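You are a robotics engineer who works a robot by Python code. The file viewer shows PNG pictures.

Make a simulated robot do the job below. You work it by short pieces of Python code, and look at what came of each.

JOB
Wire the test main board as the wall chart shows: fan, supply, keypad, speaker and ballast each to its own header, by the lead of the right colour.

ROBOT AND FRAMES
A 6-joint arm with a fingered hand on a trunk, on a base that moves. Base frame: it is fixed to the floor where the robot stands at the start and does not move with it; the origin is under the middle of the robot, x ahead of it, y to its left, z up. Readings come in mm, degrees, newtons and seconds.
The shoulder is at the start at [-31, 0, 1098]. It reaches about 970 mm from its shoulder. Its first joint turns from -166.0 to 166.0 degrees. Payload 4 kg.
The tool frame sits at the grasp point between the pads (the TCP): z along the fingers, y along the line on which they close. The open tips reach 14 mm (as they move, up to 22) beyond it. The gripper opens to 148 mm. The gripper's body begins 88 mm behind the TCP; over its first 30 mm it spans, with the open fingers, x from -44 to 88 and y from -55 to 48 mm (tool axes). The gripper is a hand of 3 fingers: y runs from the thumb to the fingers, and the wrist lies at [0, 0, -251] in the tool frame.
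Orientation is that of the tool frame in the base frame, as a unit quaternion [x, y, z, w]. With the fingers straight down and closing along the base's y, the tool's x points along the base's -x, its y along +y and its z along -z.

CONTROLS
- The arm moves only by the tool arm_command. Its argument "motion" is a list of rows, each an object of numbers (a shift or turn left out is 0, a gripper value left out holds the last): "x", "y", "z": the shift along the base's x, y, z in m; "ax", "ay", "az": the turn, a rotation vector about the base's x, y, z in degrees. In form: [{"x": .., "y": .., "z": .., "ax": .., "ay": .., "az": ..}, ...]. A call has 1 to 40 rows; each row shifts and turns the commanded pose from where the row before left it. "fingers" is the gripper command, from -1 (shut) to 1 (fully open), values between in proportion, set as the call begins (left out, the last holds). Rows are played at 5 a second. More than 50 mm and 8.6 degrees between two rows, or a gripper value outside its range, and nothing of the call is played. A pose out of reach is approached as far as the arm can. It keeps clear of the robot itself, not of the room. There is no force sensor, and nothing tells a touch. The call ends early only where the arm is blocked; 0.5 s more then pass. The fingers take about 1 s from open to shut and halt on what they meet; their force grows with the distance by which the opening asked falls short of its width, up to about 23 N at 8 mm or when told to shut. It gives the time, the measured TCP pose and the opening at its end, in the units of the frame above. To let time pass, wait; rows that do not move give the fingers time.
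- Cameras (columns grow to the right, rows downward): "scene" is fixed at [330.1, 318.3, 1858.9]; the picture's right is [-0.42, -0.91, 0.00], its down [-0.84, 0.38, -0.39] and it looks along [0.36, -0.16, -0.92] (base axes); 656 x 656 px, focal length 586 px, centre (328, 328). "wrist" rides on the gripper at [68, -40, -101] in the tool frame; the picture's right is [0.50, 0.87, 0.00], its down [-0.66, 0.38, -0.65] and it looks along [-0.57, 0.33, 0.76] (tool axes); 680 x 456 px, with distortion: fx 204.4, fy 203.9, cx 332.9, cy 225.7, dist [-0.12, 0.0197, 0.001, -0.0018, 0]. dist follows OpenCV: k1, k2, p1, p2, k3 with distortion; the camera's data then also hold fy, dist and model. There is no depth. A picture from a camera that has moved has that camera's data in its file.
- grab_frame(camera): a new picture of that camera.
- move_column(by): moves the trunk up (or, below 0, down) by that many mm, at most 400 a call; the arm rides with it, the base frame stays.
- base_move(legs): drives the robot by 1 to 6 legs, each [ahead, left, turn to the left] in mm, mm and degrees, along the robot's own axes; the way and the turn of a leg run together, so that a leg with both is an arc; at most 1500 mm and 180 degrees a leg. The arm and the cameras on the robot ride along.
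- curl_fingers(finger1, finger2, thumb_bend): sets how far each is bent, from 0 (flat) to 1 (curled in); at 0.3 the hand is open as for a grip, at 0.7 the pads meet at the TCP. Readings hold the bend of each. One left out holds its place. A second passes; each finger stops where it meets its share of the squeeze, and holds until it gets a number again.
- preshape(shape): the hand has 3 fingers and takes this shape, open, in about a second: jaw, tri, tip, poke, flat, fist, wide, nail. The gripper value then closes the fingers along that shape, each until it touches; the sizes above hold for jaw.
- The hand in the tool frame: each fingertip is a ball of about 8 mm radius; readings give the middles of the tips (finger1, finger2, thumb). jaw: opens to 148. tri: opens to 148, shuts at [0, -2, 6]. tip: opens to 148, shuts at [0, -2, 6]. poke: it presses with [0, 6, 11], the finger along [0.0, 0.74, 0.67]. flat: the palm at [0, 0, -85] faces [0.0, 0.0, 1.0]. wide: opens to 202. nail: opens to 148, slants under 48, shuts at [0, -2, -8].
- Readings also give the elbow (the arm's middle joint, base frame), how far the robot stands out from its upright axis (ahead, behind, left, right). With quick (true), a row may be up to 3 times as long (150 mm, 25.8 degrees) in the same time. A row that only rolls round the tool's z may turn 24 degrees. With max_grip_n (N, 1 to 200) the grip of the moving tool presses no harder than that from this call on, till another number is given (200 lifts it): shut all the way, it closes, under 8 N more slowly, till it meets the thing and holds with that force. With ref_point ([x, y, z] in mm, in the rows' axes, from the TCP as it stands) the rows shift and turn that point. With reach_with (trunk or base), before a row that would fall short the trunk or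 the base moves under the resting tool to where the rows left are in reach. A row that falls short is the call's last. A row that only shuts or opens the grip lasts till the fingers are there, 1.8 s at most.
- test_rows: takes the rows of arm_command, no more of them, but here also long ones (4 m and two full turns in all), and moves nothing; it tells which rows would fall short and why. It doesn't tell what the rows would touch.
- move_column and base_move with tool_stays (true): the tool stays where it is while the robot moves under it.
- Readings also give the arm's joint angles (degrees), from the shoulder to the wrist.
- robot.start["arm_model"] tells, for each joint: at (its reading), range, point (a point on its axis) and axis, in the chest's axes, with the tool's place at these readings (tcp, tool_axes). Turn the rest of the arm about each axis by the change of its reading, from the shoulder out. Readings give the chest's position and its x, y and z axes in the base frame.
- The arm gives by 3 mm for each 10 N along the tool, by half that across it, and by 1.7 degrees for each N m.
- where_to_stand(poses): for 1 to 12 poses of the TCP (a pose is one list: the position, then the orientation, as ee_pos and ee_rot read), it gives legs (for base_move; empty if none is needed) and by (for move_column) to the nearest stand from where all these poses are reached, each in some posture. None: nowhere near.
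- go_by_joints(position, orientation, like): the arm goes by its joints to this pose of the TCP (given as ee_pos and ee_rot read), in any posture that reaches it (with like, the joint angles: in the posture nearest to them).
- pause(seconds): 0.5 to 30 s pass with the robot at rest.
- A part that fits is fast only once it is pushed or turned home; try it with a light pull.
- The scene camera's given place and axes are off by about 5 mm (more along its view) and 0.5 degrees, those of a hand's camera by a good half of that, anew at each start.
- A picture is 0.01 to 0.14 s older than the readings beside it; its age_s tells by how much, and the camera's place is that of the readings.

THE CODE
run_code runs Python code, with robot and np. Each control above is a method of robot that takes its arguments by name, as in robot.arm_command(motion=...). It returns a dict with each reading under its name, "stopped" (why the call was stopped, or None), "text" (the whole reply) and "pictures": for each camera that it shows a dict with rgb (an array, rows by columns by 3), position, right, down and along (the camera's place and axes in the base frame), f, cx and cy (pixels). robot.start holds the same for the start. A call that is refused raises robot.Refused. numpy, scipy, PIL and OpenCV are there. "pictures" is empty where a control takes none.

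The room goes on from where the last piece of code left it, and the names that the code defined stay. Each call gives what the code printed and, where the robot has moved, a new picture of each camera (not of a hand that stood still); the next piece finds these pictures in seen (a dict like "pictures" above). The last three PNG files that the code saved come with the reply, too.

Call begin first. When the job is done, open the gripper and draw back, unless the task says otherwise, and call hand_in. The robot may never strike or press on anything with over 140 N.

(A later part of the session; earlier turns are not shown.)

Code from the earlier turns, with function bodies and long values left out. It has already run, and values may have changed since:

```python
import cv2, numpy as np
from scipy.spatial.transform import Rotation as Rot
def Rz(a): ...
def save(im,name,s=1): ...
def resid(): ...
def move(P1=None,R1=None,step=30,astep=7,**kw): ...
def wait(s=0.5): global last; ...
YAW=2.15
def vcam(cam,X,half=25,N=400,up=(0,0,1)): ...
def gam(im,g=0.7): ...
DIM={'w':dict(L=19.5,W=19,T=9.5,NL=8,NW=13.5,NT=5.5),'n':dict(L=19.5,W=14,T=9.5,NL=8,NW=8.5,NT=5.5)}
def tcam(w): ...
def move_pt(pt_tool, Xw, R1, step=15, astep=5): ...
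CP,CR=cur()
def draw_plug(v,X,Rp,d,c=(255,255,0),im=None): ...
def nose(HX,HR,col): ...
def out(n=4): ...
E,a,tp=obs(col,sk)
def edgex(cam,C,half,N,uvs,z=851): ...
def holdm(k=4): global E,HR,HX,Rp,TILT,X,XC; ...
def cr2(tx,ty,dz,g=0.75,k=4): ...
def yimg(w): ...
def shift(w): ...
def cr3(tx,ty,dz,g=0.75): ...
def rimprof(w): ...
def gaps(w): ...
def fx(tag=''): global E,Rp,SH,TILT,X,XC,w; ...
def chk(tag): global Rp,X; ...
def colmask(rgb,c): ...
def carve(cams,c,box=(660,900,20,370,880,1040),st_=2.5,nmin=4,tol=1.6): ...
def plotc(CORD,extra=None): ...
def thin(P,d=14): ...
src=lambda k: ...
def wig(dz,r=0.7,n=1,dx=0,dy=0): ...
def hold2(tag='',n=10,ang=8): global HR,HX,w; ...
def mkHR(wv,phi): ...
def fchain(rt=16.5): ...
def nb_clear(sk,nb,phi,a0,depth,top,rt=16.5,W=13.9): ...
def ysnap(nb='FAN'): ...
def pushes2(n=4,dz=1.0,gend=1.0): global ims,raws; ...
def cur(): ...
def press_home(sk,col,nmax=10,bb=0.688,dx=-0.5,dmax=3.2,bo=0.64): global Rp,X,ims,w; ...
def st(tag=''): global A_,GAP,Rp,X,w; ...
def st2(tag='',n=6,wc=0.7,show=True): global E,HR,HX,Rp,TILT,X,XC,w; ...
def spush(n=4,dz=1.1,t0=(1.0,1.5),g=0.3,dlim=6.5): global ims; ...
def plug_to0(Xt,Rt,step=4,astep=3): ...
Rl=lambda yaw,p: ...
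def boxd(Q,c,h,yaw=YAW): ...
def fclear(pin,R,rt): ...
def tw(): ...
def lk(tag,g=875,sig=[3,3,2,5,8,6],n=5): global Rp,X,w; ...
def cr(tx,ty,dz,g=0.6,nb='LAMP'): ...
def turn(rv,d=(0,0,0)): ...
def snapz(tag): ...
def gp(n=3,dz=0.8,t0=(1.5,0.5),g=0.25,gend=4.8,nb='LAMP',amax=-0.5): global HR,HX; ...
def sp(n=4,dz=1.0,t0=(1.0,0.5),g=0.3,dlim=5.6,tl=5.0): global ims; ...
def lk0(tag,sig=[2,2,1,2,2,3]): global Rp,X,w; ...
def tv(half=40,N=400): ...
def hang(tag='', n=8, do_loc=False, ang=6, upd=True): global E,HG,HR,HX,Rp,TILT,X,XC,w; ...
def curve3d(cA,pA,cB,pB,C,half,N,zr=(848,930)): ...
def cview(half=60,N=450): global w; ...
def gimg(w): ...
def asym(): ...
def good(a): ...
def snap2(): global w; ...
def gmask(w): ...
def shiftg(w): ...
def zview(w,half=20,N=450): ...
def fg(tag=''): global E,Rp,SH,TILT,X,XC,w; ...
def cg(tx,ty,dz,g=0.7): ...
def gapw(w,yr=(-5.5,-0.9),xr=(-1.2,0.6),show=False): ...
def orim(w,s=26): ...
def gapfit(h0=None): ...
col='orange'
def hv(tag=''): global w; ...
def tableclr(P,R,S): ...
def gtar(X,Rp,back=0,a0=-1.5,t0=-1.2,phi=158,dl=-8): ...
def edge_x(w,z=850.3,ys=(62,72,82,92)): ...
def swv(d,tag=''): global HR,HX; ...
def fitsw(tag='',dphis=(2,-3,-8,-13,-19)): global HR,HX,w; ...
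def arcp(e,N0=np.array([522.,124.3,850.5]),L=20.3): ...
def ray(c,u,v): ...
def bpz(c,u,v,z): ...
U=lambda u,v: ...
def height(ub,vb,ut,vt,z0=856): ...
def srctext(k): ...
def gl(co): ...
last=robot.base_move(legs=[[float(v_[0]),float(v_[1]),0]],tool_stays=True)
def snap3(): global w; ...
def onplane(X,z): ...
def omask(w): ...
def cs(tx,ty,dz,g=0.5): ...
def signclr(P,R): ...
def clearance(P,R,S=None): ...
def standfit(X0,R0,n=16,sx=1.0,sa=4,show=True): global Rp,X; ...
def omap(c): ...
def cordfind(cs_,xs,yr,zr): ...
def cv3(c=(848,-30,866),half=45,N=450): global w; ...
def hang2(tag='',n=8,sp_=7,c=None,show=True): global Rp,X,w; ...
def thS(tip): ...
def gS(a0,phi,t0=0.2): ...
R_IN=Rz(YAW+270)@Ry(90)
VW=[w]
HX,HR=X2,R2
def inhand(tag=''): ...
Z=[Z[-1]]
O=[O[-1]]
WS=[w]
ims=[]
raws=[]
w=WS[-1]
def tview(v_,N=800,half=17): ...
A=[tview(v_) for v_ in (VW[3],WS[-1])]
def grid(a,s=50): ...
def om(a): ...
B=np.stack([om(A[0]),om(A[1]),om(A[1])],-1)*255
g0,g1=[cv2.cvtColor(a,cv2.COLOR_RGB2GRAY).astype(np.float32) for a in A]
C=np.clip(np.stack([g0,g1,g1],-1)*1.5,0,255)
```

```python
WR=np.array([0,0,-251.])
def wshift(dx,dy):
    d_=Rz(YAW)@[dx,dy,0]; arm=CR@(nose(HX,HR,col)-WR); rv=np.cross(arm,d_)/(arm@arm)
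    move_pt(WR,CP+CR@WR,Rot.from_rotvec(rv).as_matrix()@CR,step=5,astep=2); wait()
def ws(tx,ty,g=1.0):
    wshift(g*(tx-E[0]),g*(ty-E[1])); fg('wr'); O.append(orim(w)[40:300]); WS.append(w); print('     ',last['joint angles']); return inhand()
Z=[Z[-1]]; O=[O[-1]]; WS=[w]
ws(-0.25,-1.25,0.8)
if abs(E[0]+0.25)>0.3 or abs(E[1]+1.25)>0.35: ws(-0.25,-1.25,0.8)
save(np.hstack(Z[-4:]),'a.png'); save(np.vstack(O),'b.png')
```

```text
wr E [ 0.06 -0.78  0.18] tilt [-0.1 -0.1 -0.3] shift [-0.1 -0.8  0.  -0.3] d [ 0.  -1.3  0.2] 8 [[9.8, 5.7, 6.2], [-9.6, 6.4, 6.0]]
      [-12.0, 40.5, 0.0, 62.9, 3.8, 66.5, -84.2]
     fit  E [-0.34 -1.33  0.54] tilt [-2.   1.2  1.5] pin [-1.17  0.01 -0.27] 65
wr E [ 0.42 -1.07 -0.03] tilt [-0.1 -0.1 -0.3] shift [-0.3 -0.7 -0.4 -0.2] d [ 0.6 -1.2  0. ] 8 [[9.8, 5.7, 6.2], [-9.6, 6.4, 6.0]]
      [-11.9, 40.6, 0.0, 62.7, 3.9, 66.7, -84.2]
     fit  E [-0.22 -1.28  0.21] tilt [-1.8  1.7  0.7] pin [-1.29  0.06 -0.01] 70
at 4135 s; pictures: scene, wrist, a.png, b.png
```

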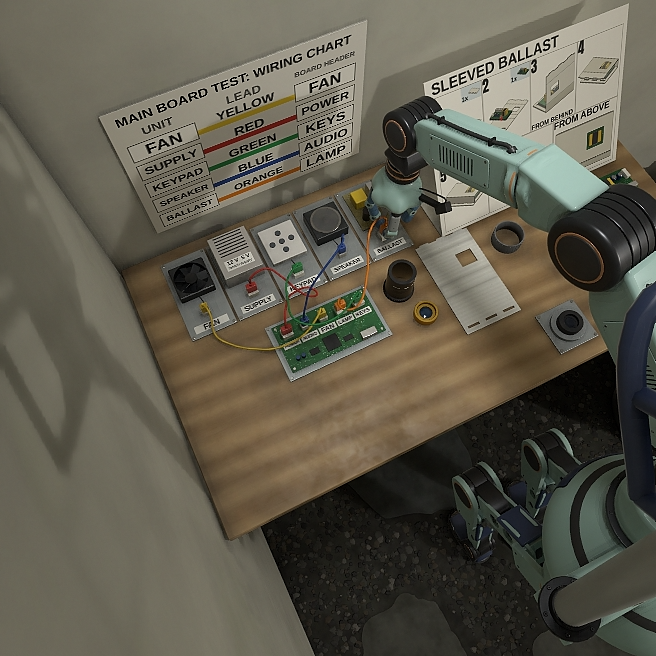

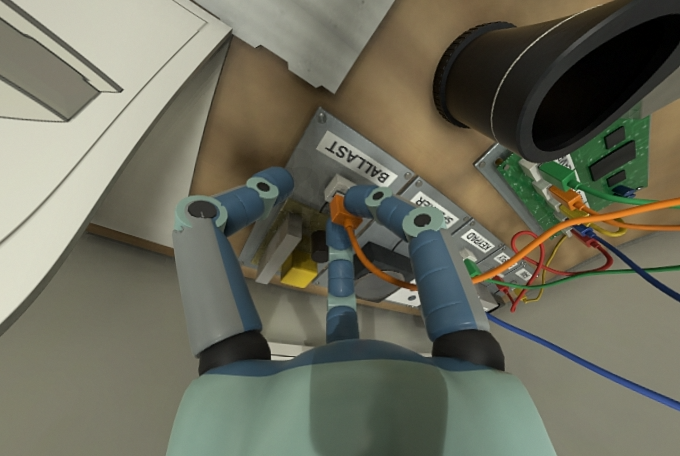

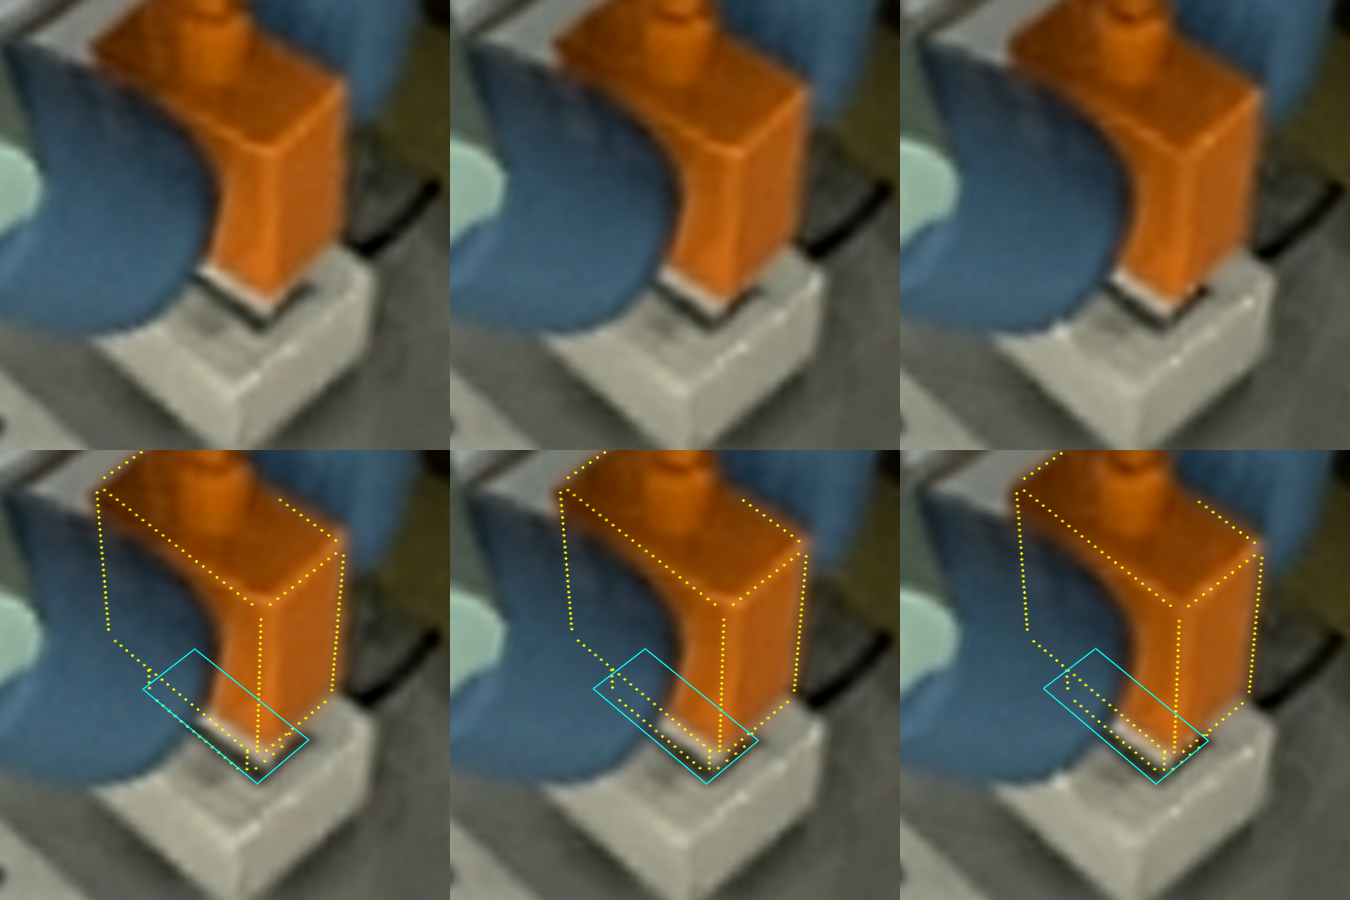

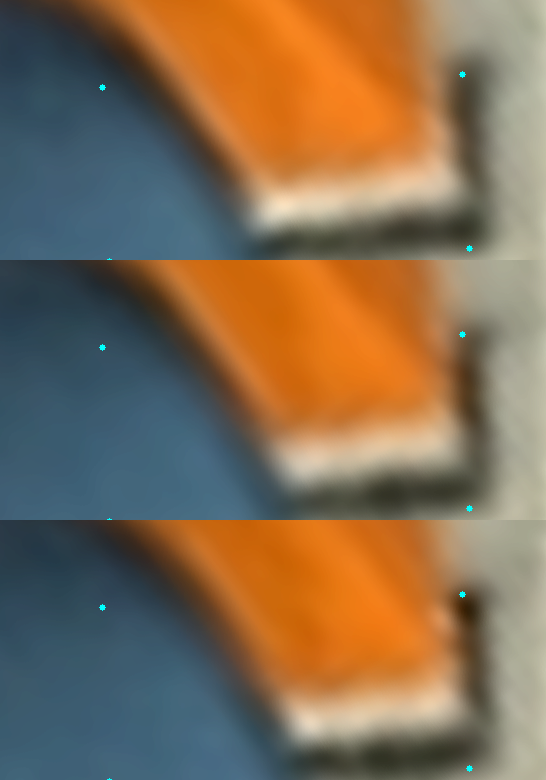

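```python
Z=[Z[-1]]; O=[O[-1]]; WS=[w]
for i in range(2):
    cs(-0.15,-1.2,-0.9,0.6); X2,R2=inhand()
    t_=Rot.from_matrix(w['TR']@R2@R_IN.T).as_rotvec(degrees=True)
    if np.abs(t_).max()>5 or np.abs(SH).max()>1.5: break
save(np.hstack(Z[-4:]),'a.png'); save(np.vstack(O),'b.png')
```

```text
cr E [-0.32 -1.22 -0.03] tilt [-0.1 -0.1 -0.3] shift [-0.3 -0.7  0.  -0.4] d [ 0.2 -1.3  0.9] 8 [[9.8, 5.7, 6.2], [-9.6, 6.4, 6.0]]
     fit  E [-0.27 -1.21  0.25] tilt [-1.  -0.2  2.6] pin [-1.22  0.03 -0.03] 62
cr E [-0.29 -1.17 -0.34] tilt [-0.1 -0.1 -0.3] shift [-0.2 -0.7 -0.1 -0.6] d [ 0.1 -1.2  1.5] 8 [[9.8, 5.7, 6.2], [-9.6, 6.4, 6.0]]
     fit  E [-0.2  -1.28  0.33] tilt [-1.2 -0.3  0.4] pin [-0.85  0.02 -0.1 ] 70
at 4137 s; pictures: scene, wrist, a.png, b.png
```

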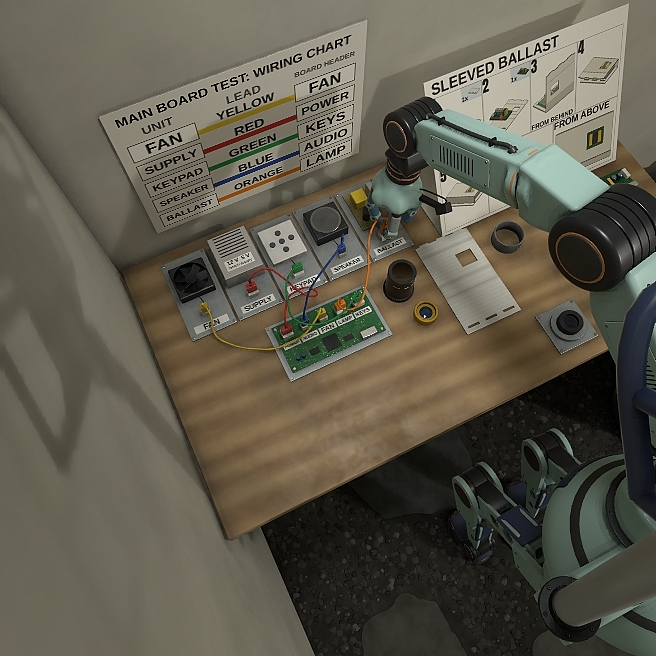

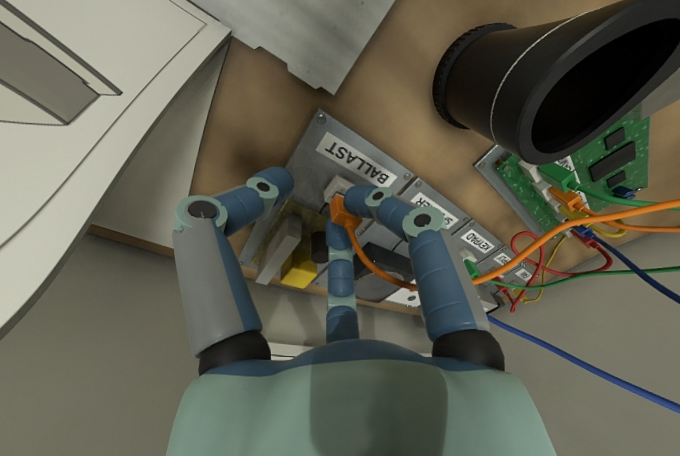

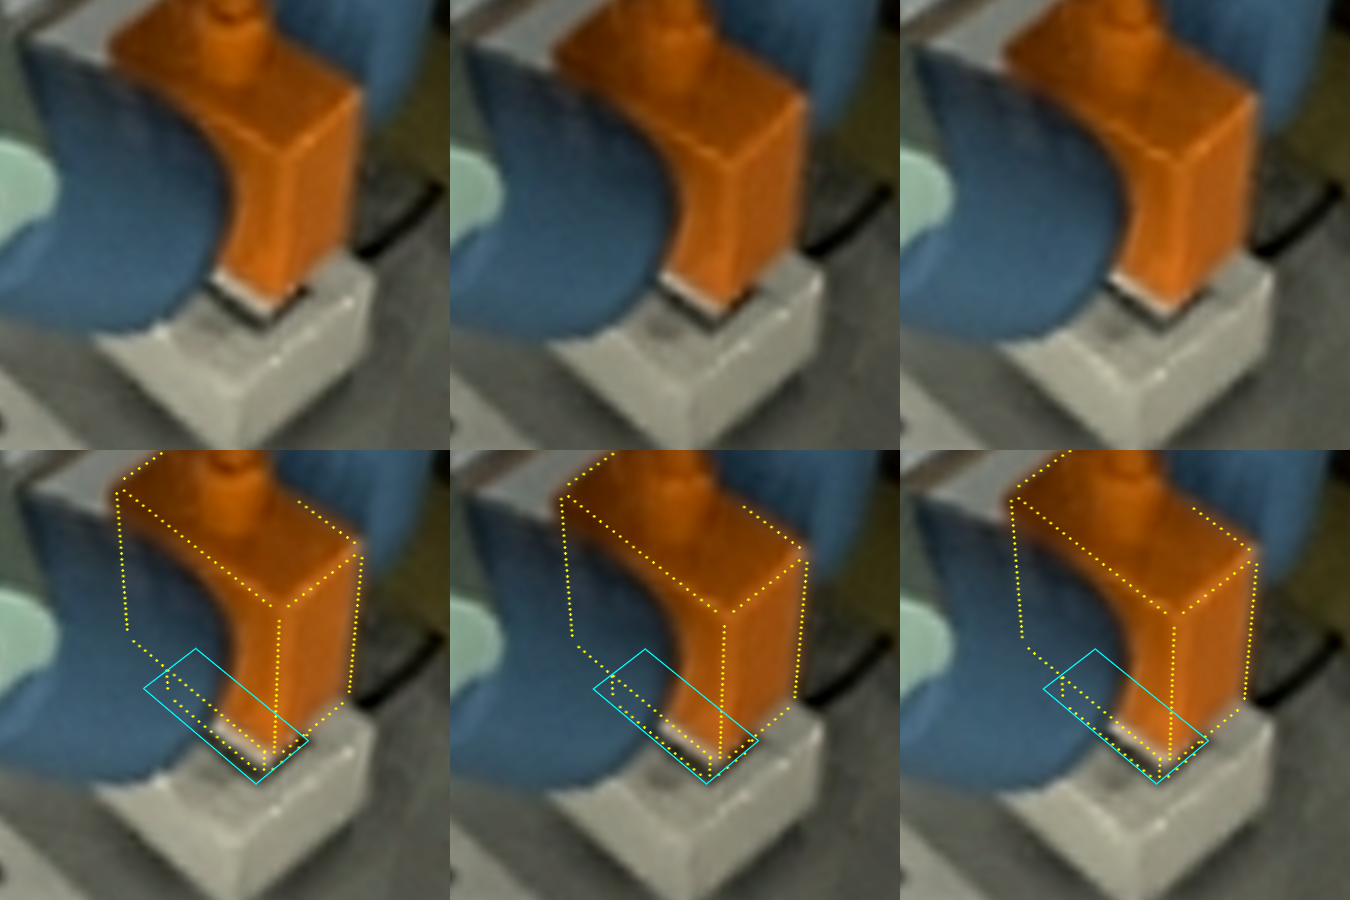

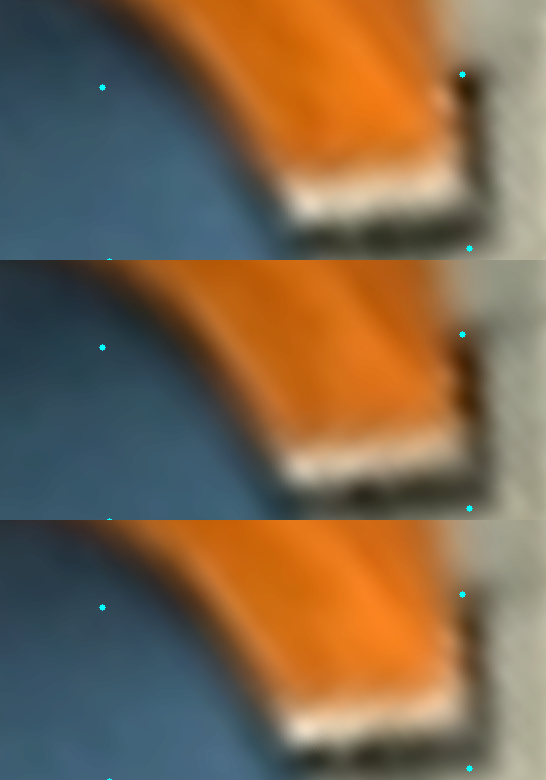

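```python
Z=[Z[-1]]; O=[O[-1]]; WS=[w]
for i in range(3):
    cs(-0.2,-1.25,-0.9,0.6); X2,R2=inhand()
    t_=Rot.from_matrix(w['TR']@R2@R_IN.T).as_rotvec(degrees=True)
    if np.abs(t_).max()>4.5 or np.abs(SH).max()>1.5: break
save(np.hstack(Z[-4:]),'a.png'); save(np.vstack(O),'b.png')
```

```text
cr E [-0.21 -1.09 -0.91] tilt [-0.  -0.1 -0.3] shift [-0.3 -0.8 -0.1 -0.6] d [ 0.2 -1.1  1.8] 8 [[9.8, 5.7, 6.2], [-10.3, 4.7, 6.4]]
     fit  E [-0.13 -1.17 -0.06] tilt [-1.1 -0.2  0.3] pin [-0.65  0.   -0.08] 70
cr E [-0.54 -1.91 -1.45] tilt [-0.  -0.1 -0.3] shift [-0.3 -0.5 -0.3 -0.7] d [-0.1 -1.9  2.2] 8 [[9.8, 5.7, 6.2], [-10.3, 4.7, 6.4]]
     fit  E [-0.66 -1.73 -1.03] tilt [-0.3  0.2 -0.4] pin [-1.09  0.08 -0.06] 52
off by [-3.3  2.4  3.1  0.5 -0.3 -0.2]
cr E [-0.25 -1.04 -1.66] tilt [-0.1 -0.  -0.3] shift [-0.6 -0.7 -0.1 -0.4] d [-0.1 -1.4  2.9] 8 [[9.8, 5.7, 6.2], [-10.3, 4.7, 6.4]]
     fit  E [-0.52 -1.31 -0.97] tilt [-1.7  0.7 -3.3] pin [-0.83  0.05 -0.08] 60
at 4140 s; pictures: scene, wrist, a.png, b.png
```

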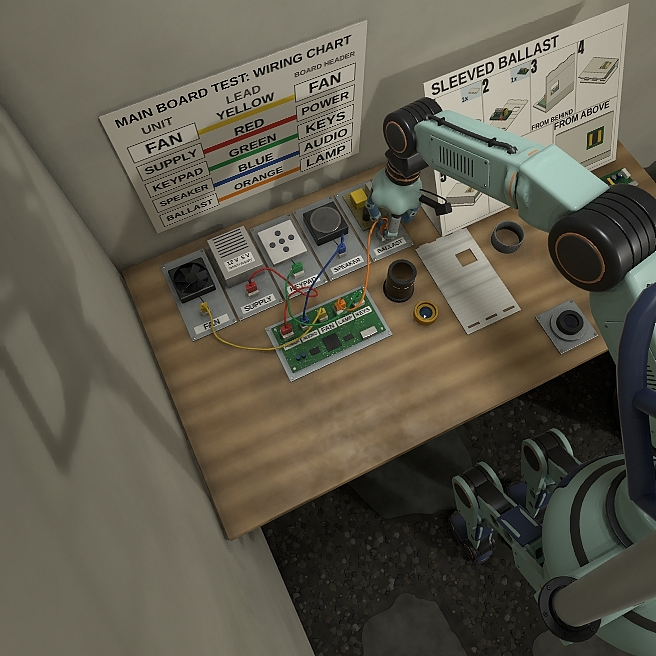

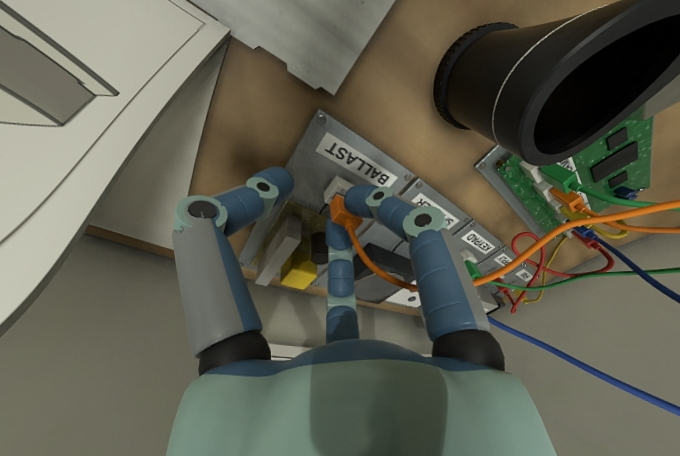

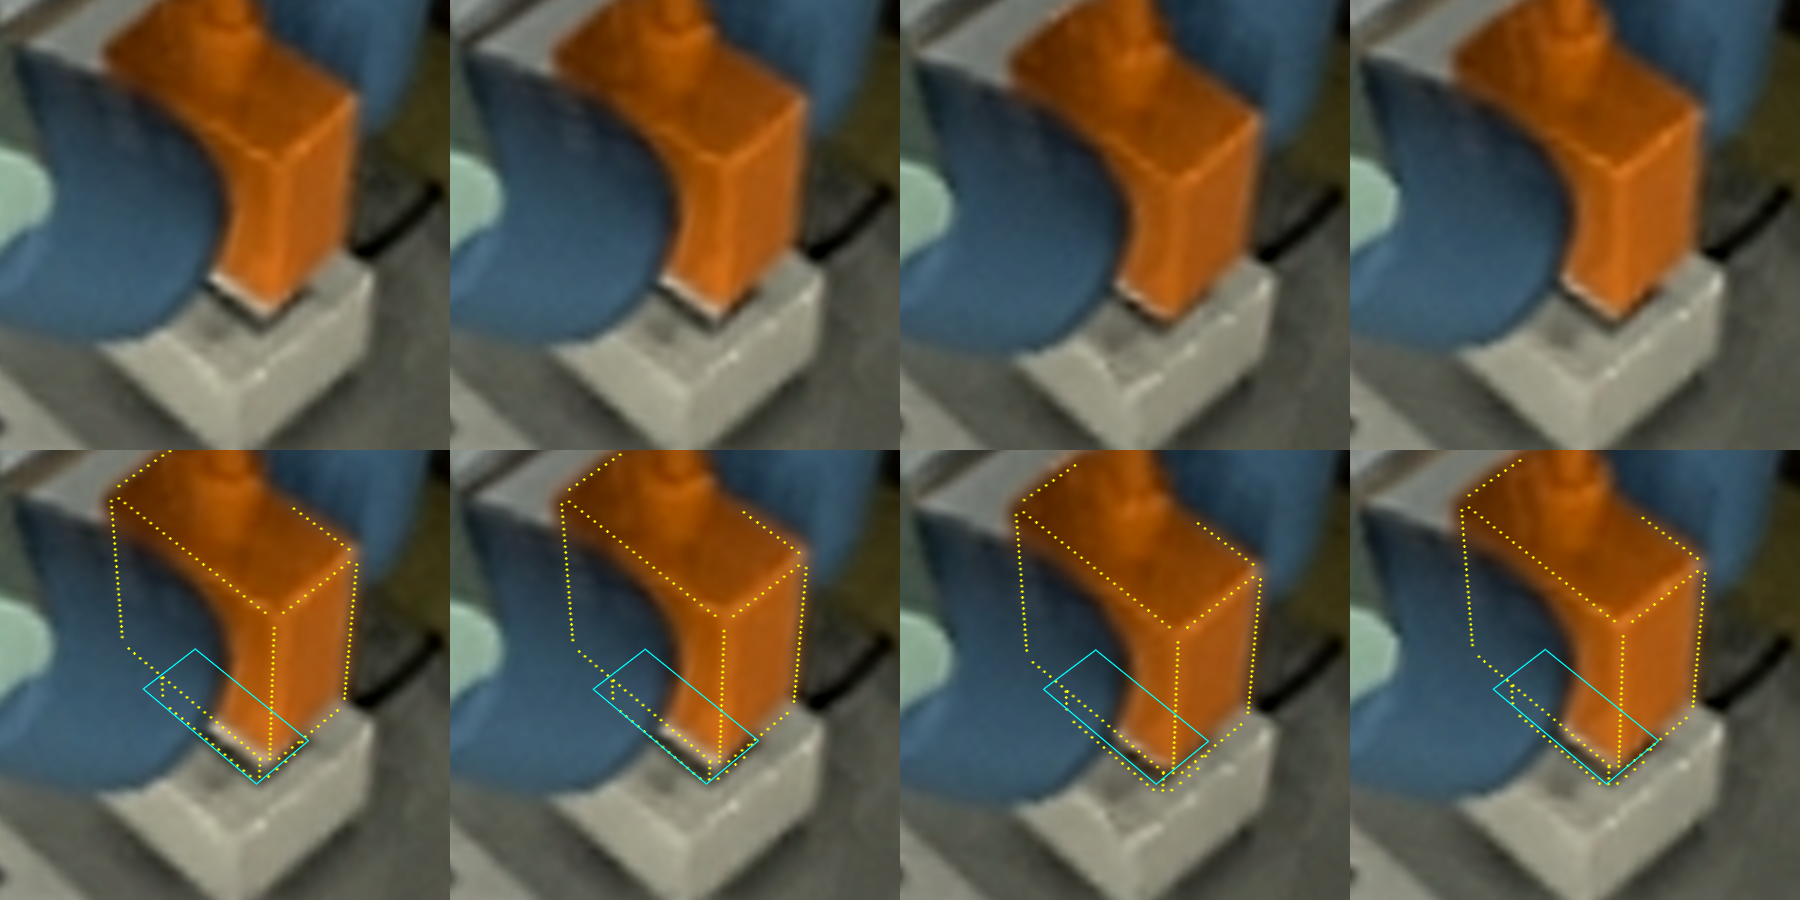

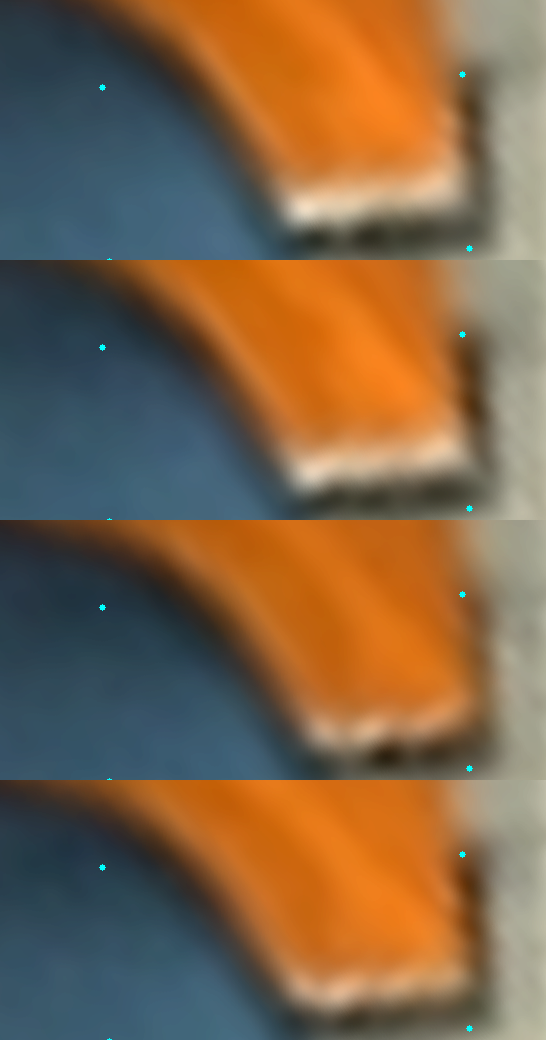

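```python
Z=[Z[-1]]; O=[O[-1]]; WS=[w]; gapfit()
for i in range(3):
    cs(-0.4,-1.3,-0.9,0.5); X2,R2=inhand(); gap=gapfit()
    t_=Rot.from_matrix(w['TR']@R2@R_IN.T).as_rotvec(degrees=True)
    if np.abs(t_).max()>5 or np.abs(SH).max()>1.8 or w['d'][2]>5: break
save(np.hstack(Z[-4:]),'a.png'); save(np.vstack(O),'b.png')
```

```text
gap 6.18 [-0.2  0.4 -2.7] 56 [[-2.1, -10.7, 0.5], [-1.5, 9.4, -0.6]]
cr E [-0.32 -1.05 -2.51] tilt [-0.1 -0.1 -0.3] shift [-0.6 -0.7 -0.1 -0.5] d [-0.1 -1.3  2.9] 8 [[9.8, 5.7, 6.2], [-10.3, 4.7, 6.4]]
     fit  E [-0.46 -1.8  -1.83] tilt [-2.8  0.2 -3. ] pin [-0.86  0.05 -0.21] 57
    gap 5.34 [-0.2  0.2 -2.2] 54 [[-2.1, -10.7, 0.4], [-1.4, 9.4, -0.4]]
off by [-1.8  3.   2.3  0.5 -0.3 -0.2]
cr E [ 0.26 -0.92 -3.5 ] tilt [-0.  -0.1 -0.3] shift [-0.6 -0.9 -0.5 -0.3] d [ 0.5 -1.   2.8] 8 [[9.8, 5.7, 6.2], [-10.3, 4.7, 6.4]]
     fit  E [-0.17 -1.49 -3.14] tilt [-3.2  0.9  1.8] pin [-1.17  0.13  0.15] 58
    gap 4.62 [-0.8  0.4  2.4] 52 [[-1.8, -10.3, -0.5], [-1.2, 9.8, 0.3]]
off by [-1.6  3.1  3.   0.5 -0.3 -0.2]
cr E [ 0.06 -0.89 -3.58] tilt [-0.  -0.1 -0.3] shift [-0.6 -1.  -0.3 -0.5] d [ 0.7 -0.8  3.7] 8 [[9.8, 5.7, 6.2], [-10.3, 4.7, 6.4]]
     fit  E [-0.28 -1.51 -3.05] tilt [-3.2  0.7  0.5] pin [-1.    0.11  0.07] 61
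    gap 4.86 [-0.5  0.9 -2.8] 57 [[-1.4, -10.6, 0.4], [-1.0, 9.5, -0.6]]
at 4143 s; pictures: scene, wrist, a.png, b.png
```

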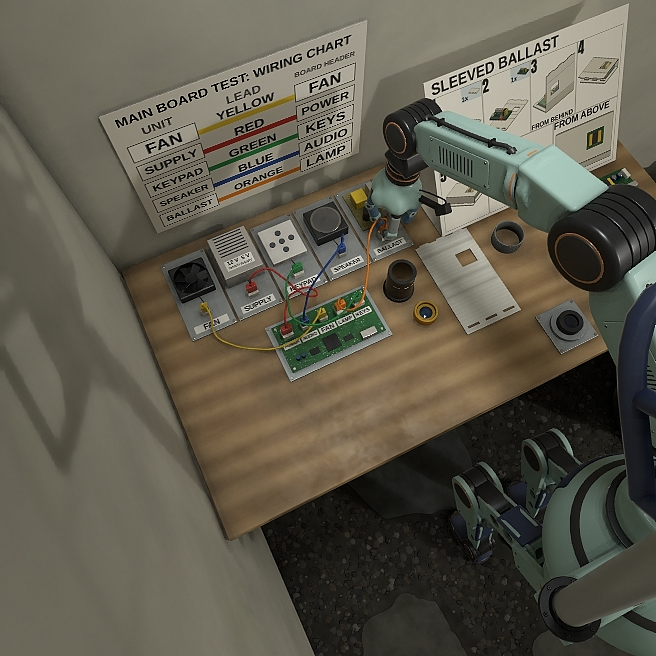

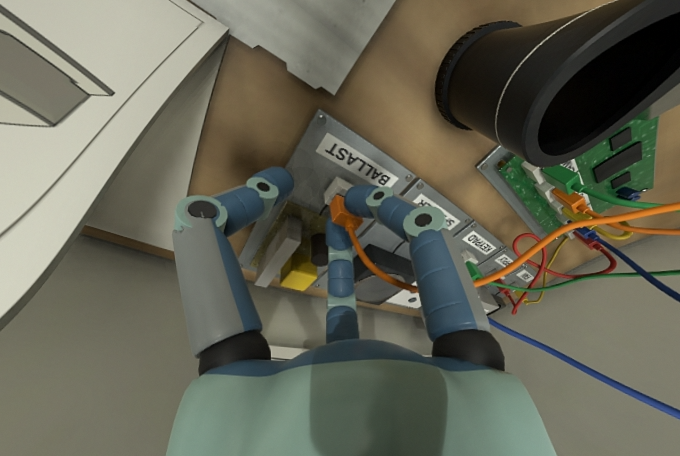

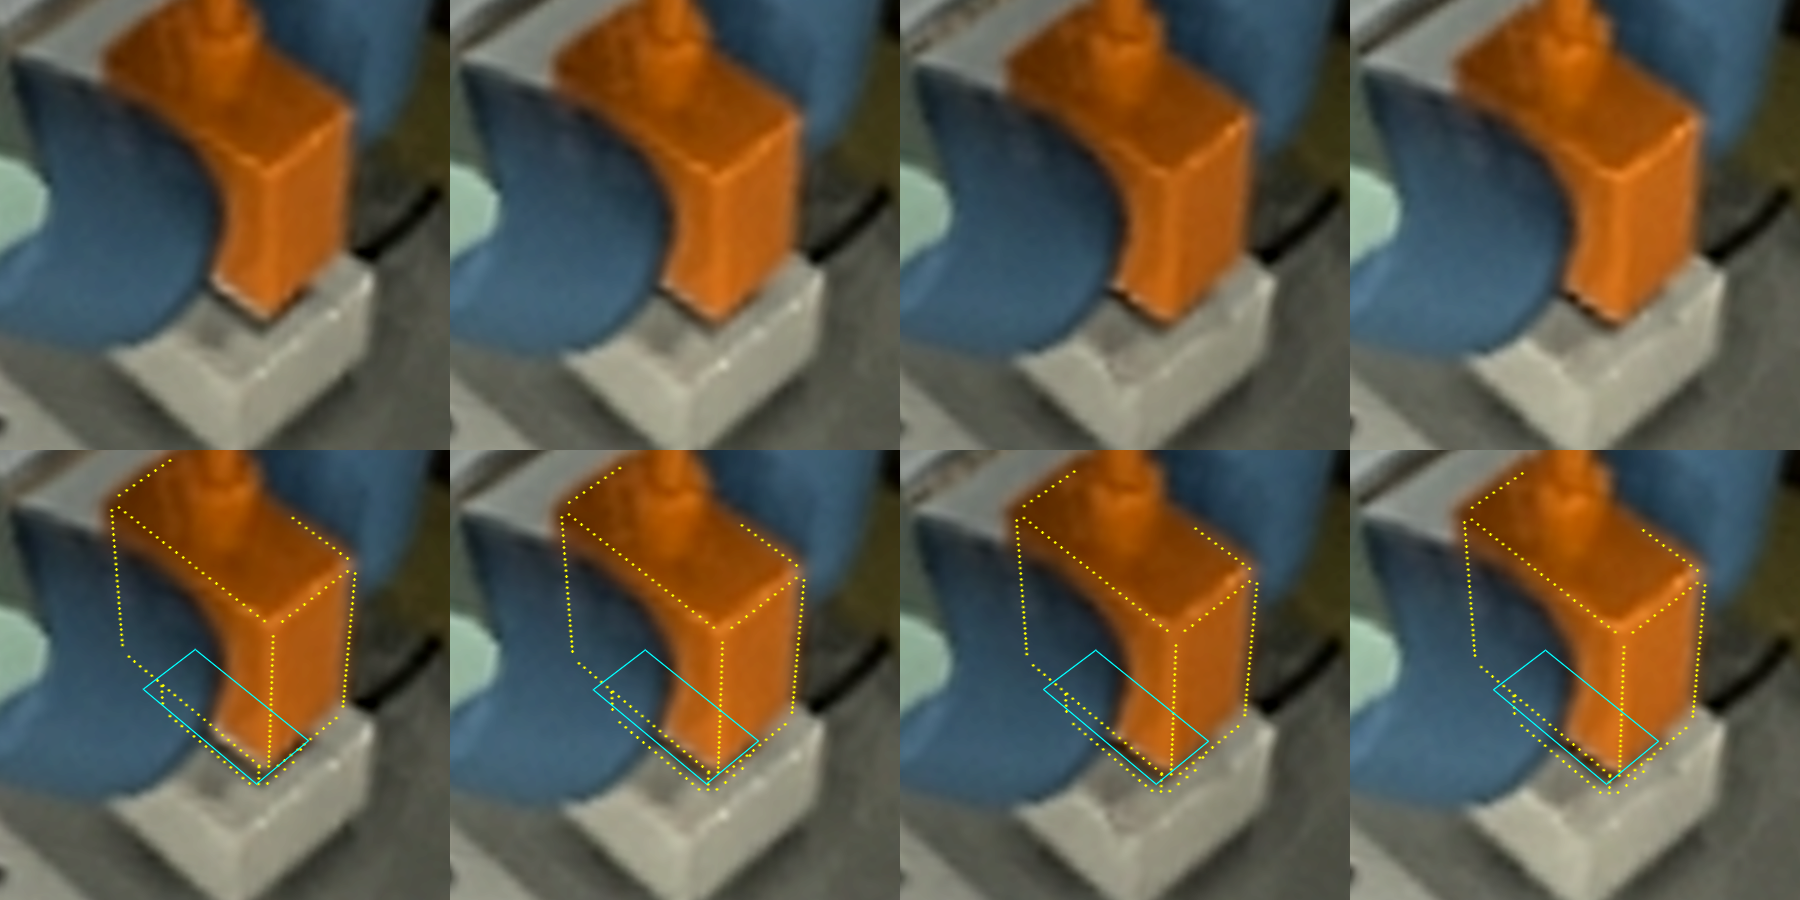

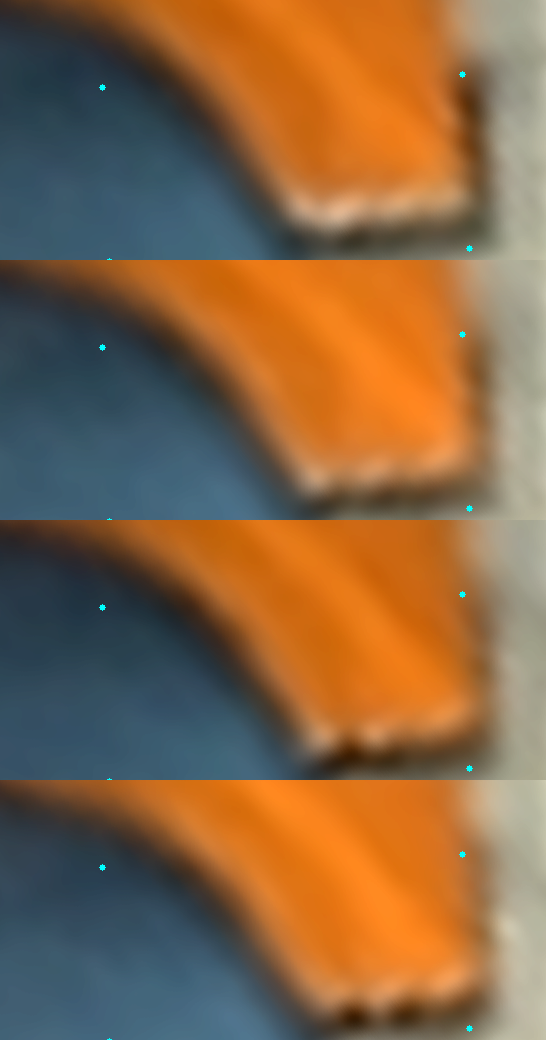

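```python
Z=[Z[-1]]; O=[O[-1]]; WS=[w]
for i in range(3):
    cs(-0.25,-1.4,-1.0,0.5); X2,R2=inhand(); gap=gapfit()
    t_=Rot.from_matrix(w['TR']@R2@R_IN.T).as_rotvec(degrees=True)
    if np.abs(t_).max()>6 or np.abs(SH).max()>2 or w['d'][2]>5.5: break
save(np.hstack(Z[-4:]),'a.png'); save(np.vstack(O),'b.png')
```

```text
off by [-1.2  0.7  3.9  0.5 -0.3 -0.2]
cr E [-0.04 -1.61 -3.7 ] tilt [-0.3 -0.  -0.3] shift [-0.6 -0.9 -1.  -0.2] d [ 0.7 -1.1  4.6] 8 [[9.8, 5.7, 6.2], [-10.3, 4.7, 6.4]]
     fit  E [-0.08 -1.25 -3.  ] tilt [-1.1 -0.1  0.9] pin [-0.8   0.08  0.3 ] 64
    gap 4.39 [0.3 0.2 1.6] 62 [[-1.9, -10.5, -0.1], [-1.2, 9.6, 0.3]]
off by [-0.9  1.2  4.6  0.1 -0.2 -0.2]
cr E [-0.06 -1.39 -4.59] tilt [-0.2 -0.1 -0.3] shift [-0.6 -1.1 -0.8 -0.4] d [ 0.8 -1.   4.7] 8 [[9.8, 5.7, 6.2], [-10.3, 4.7, 6.4]]
     fit  E [ 0.06 -1.16 -3.57] tilt [-1.2 -0.5  1. ] pin [-0.48  0.05  0.21] 63
    gap 3.80 [ 0.  -0.1  1.6] 64 [[-1.6, -10.5, -0.2], [-0.9, 9.6, 0.2]]
cr E [-0.23 -1.32 -7.33] tilt [-0.3 -0.1 -0.3] shift [-0.6 -1.1 -0.5 -0.7] d [ 0.7 -0.9  2.9] 8 [[9.8, 5.7, 6.2], [-10.3, 4.7, 6.4]]
     fit  E [-0.33 -1.58 -6.57] tilt [-2.5  0.2  1.3] pin [-0.76  0.05  0.13] 59
    gap 0.45 [-1.2  0.5  2. ] 60 [[-2.1, -10.7, -0.1], [-1.6, 9.4, 0.5]]
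at 4146 s; pictures: scene, wrist, a.png, b.png
```

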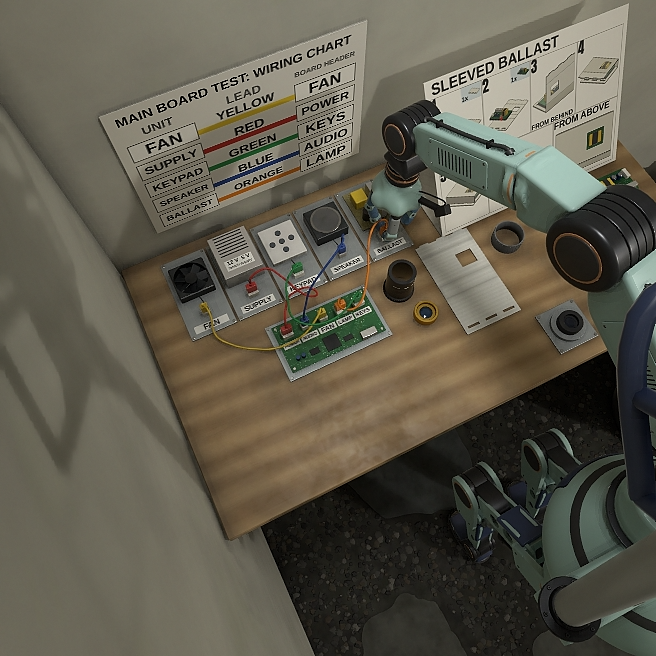

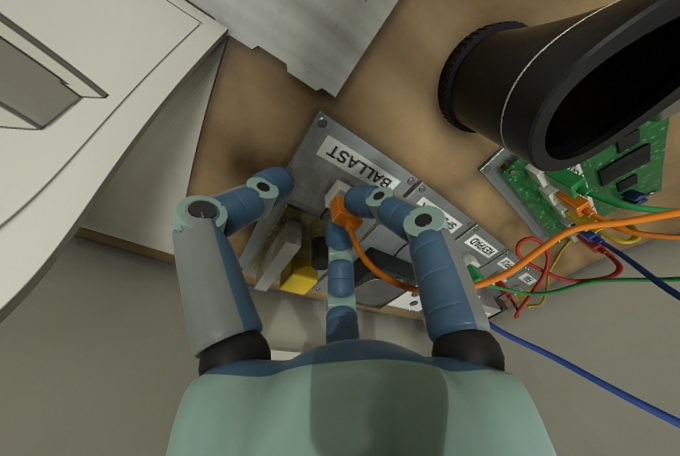

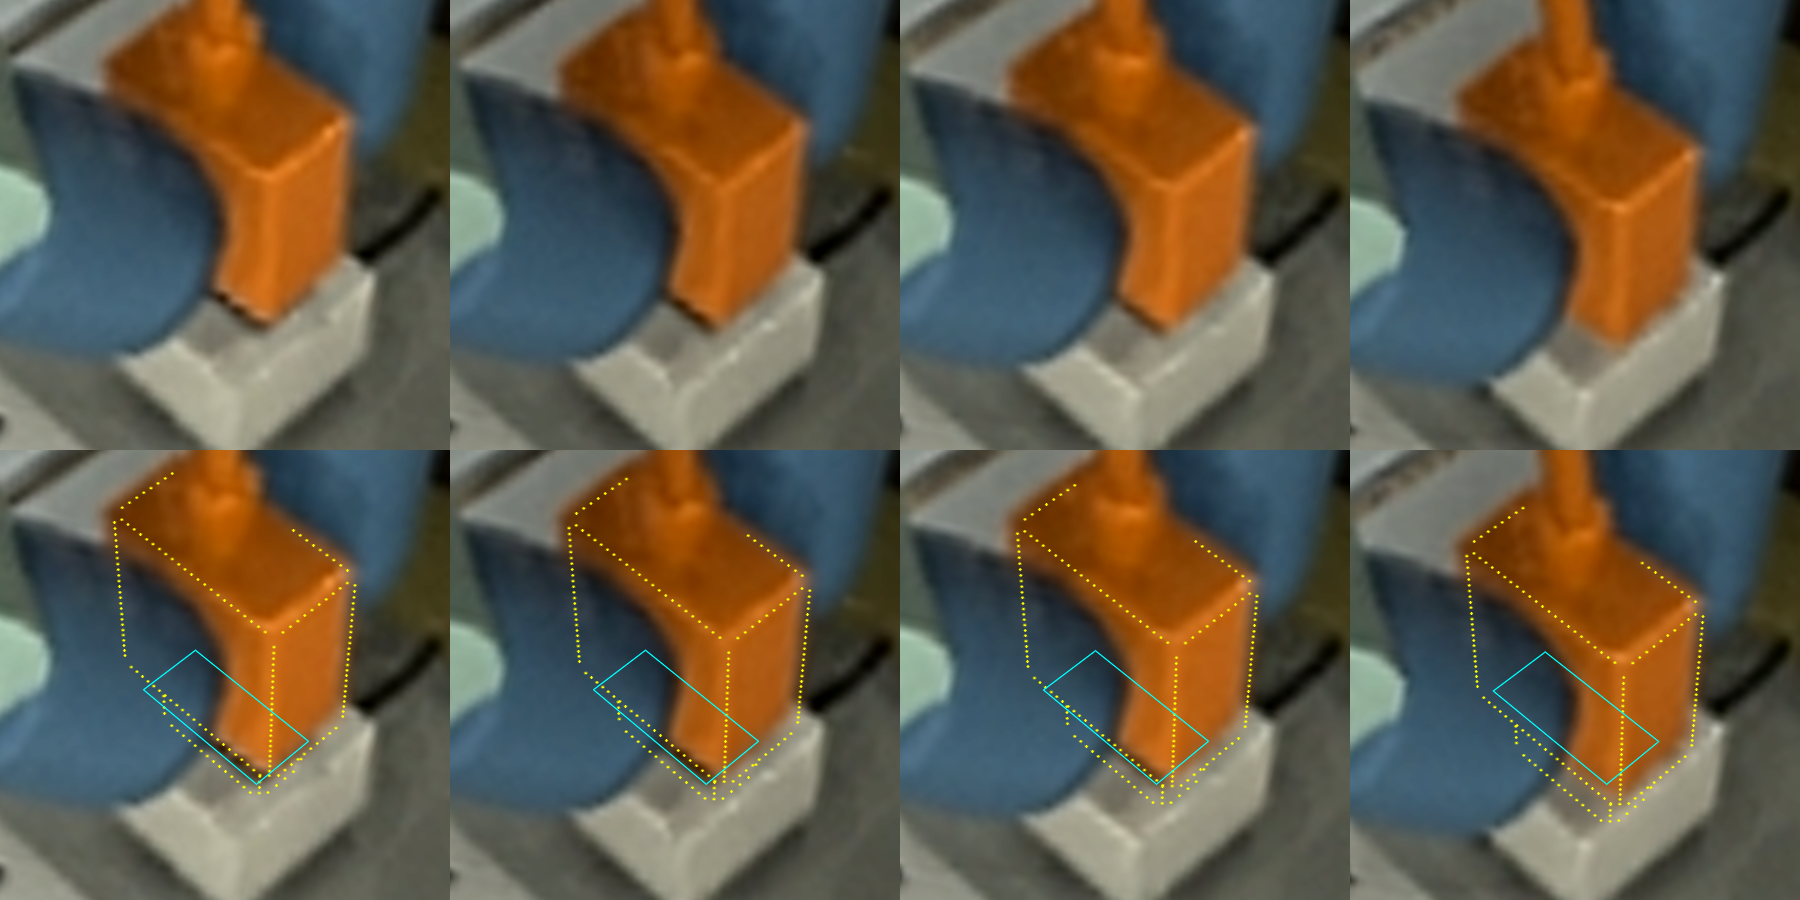

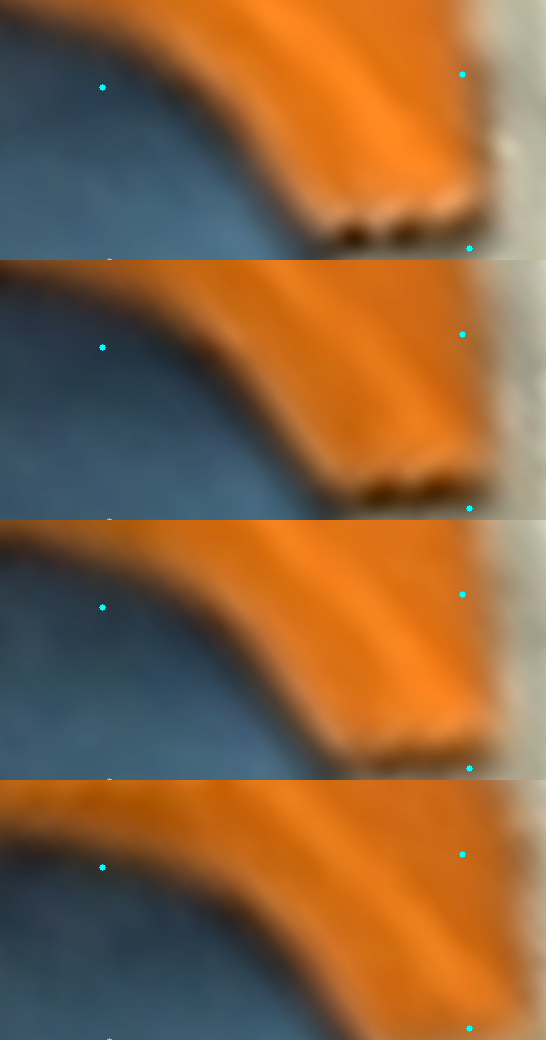

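```python
Z=[Z[-1]]; O=[O[-1]]; WS=[w]
for dz in (-1.2,-1.2):
    cs(-0.25,-1.35,dz,0.4); gap=gapfit()
    if w['d'][2]>5.2: break
dzu=w['d'][2]
move(CP+[0,0,dzu],step=1.5); wait(); fg('unload'); gapfit(10.2)
move(CP+[0,0,1.8],step=1); wait(); fg('pull'); gapfit(10.2)
move(CP+[0,0,-1.8],step=1); wait(); fg('back'); gapfit(10.2)
save(np.hstack(Z[-4:]),'a.png')
```

```text
off by [-0.9  2.5  3.2  0.1 -0.2 -0.2]
cr E [-0.47 -1.85 -8.09] tilt [-0.2 -0.1 -0.3] shift [-0.6 -1.3 -0.5 -1.1] d [ 0.5 -1.5  3.4] 7 [[9.8, 5.7, 6.2], [-9.6, 6.2, 5.5]]
    gap -0.42 [0.3 0.2 4.3] 71 [[-2.3, -10.9, -0.4], [-2.7, 8.5, -0.4]]
off by [-0.9  2.6  4.1  0.1 -0.2 -0.2]
cr E [-0.32 -1.56 -8.41] tilt [-0.2 -0.1 -0.3] shift [-0.6 -1.5 -0.4 -1. ] d [ 0.6 -1.4  4.3] 8 [[9.8, 5.7, 6.2], [-10.2, 5.4, 6.1]]
    gap -0.43 [-1.1  0.6  2.1] 61 [[-1.9, -10.9, 0.0], [-1.7, 9.1, -0.0]]
unload E [-0.35 -1.57 -7.66] tilt [-0.3 -0.1 -0.3] shift [-0.6 -1.  -0.5 -0.7] d [ 0.6 -1.4  0.8] 8 [[9.8, 5.7, 6.2], [-10.2, 6.4, 5.0]]
    gap -0.57 [-0.9  0.9  3.7] 64 [[-2.7, -11.0, -0.2], [-3.9, 9.0, -0.6]]
pull E [-0.16 -1.16 -7.39] tilt [-0.4 -0.1 -0.3] shift [-0.4 -0.5 -0.3 -0.2] d [ 0.7 -0.9 -0.8] 8 [[9.8, 5.7, 6.2], [-10.3, 5.0, 6.1]]
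    gap -0.48 [-1.   0.6  3.9] 60 [[-3.0, -10.7, -0.7], [-2.8, 9.3, 0.3]]
back E [-0.19 -1.34 -7.75] tilt [-0.3 -0.1 -0.3] shift [-0.5 -0.9 -0.4 -0.5] d [ 0.7 -1.1  0.7] 7 [[9.8, 5.7, 6.2], [-10.3, 5.0, 6.1]]
    gap -0.58 [-0.7  1.1  4.4] 65 [[-2.6, -10.9, -0.6], [-2.6, 9.2, 0.6]]
at 4151 s; pictures: scene, wrist, a.png
```

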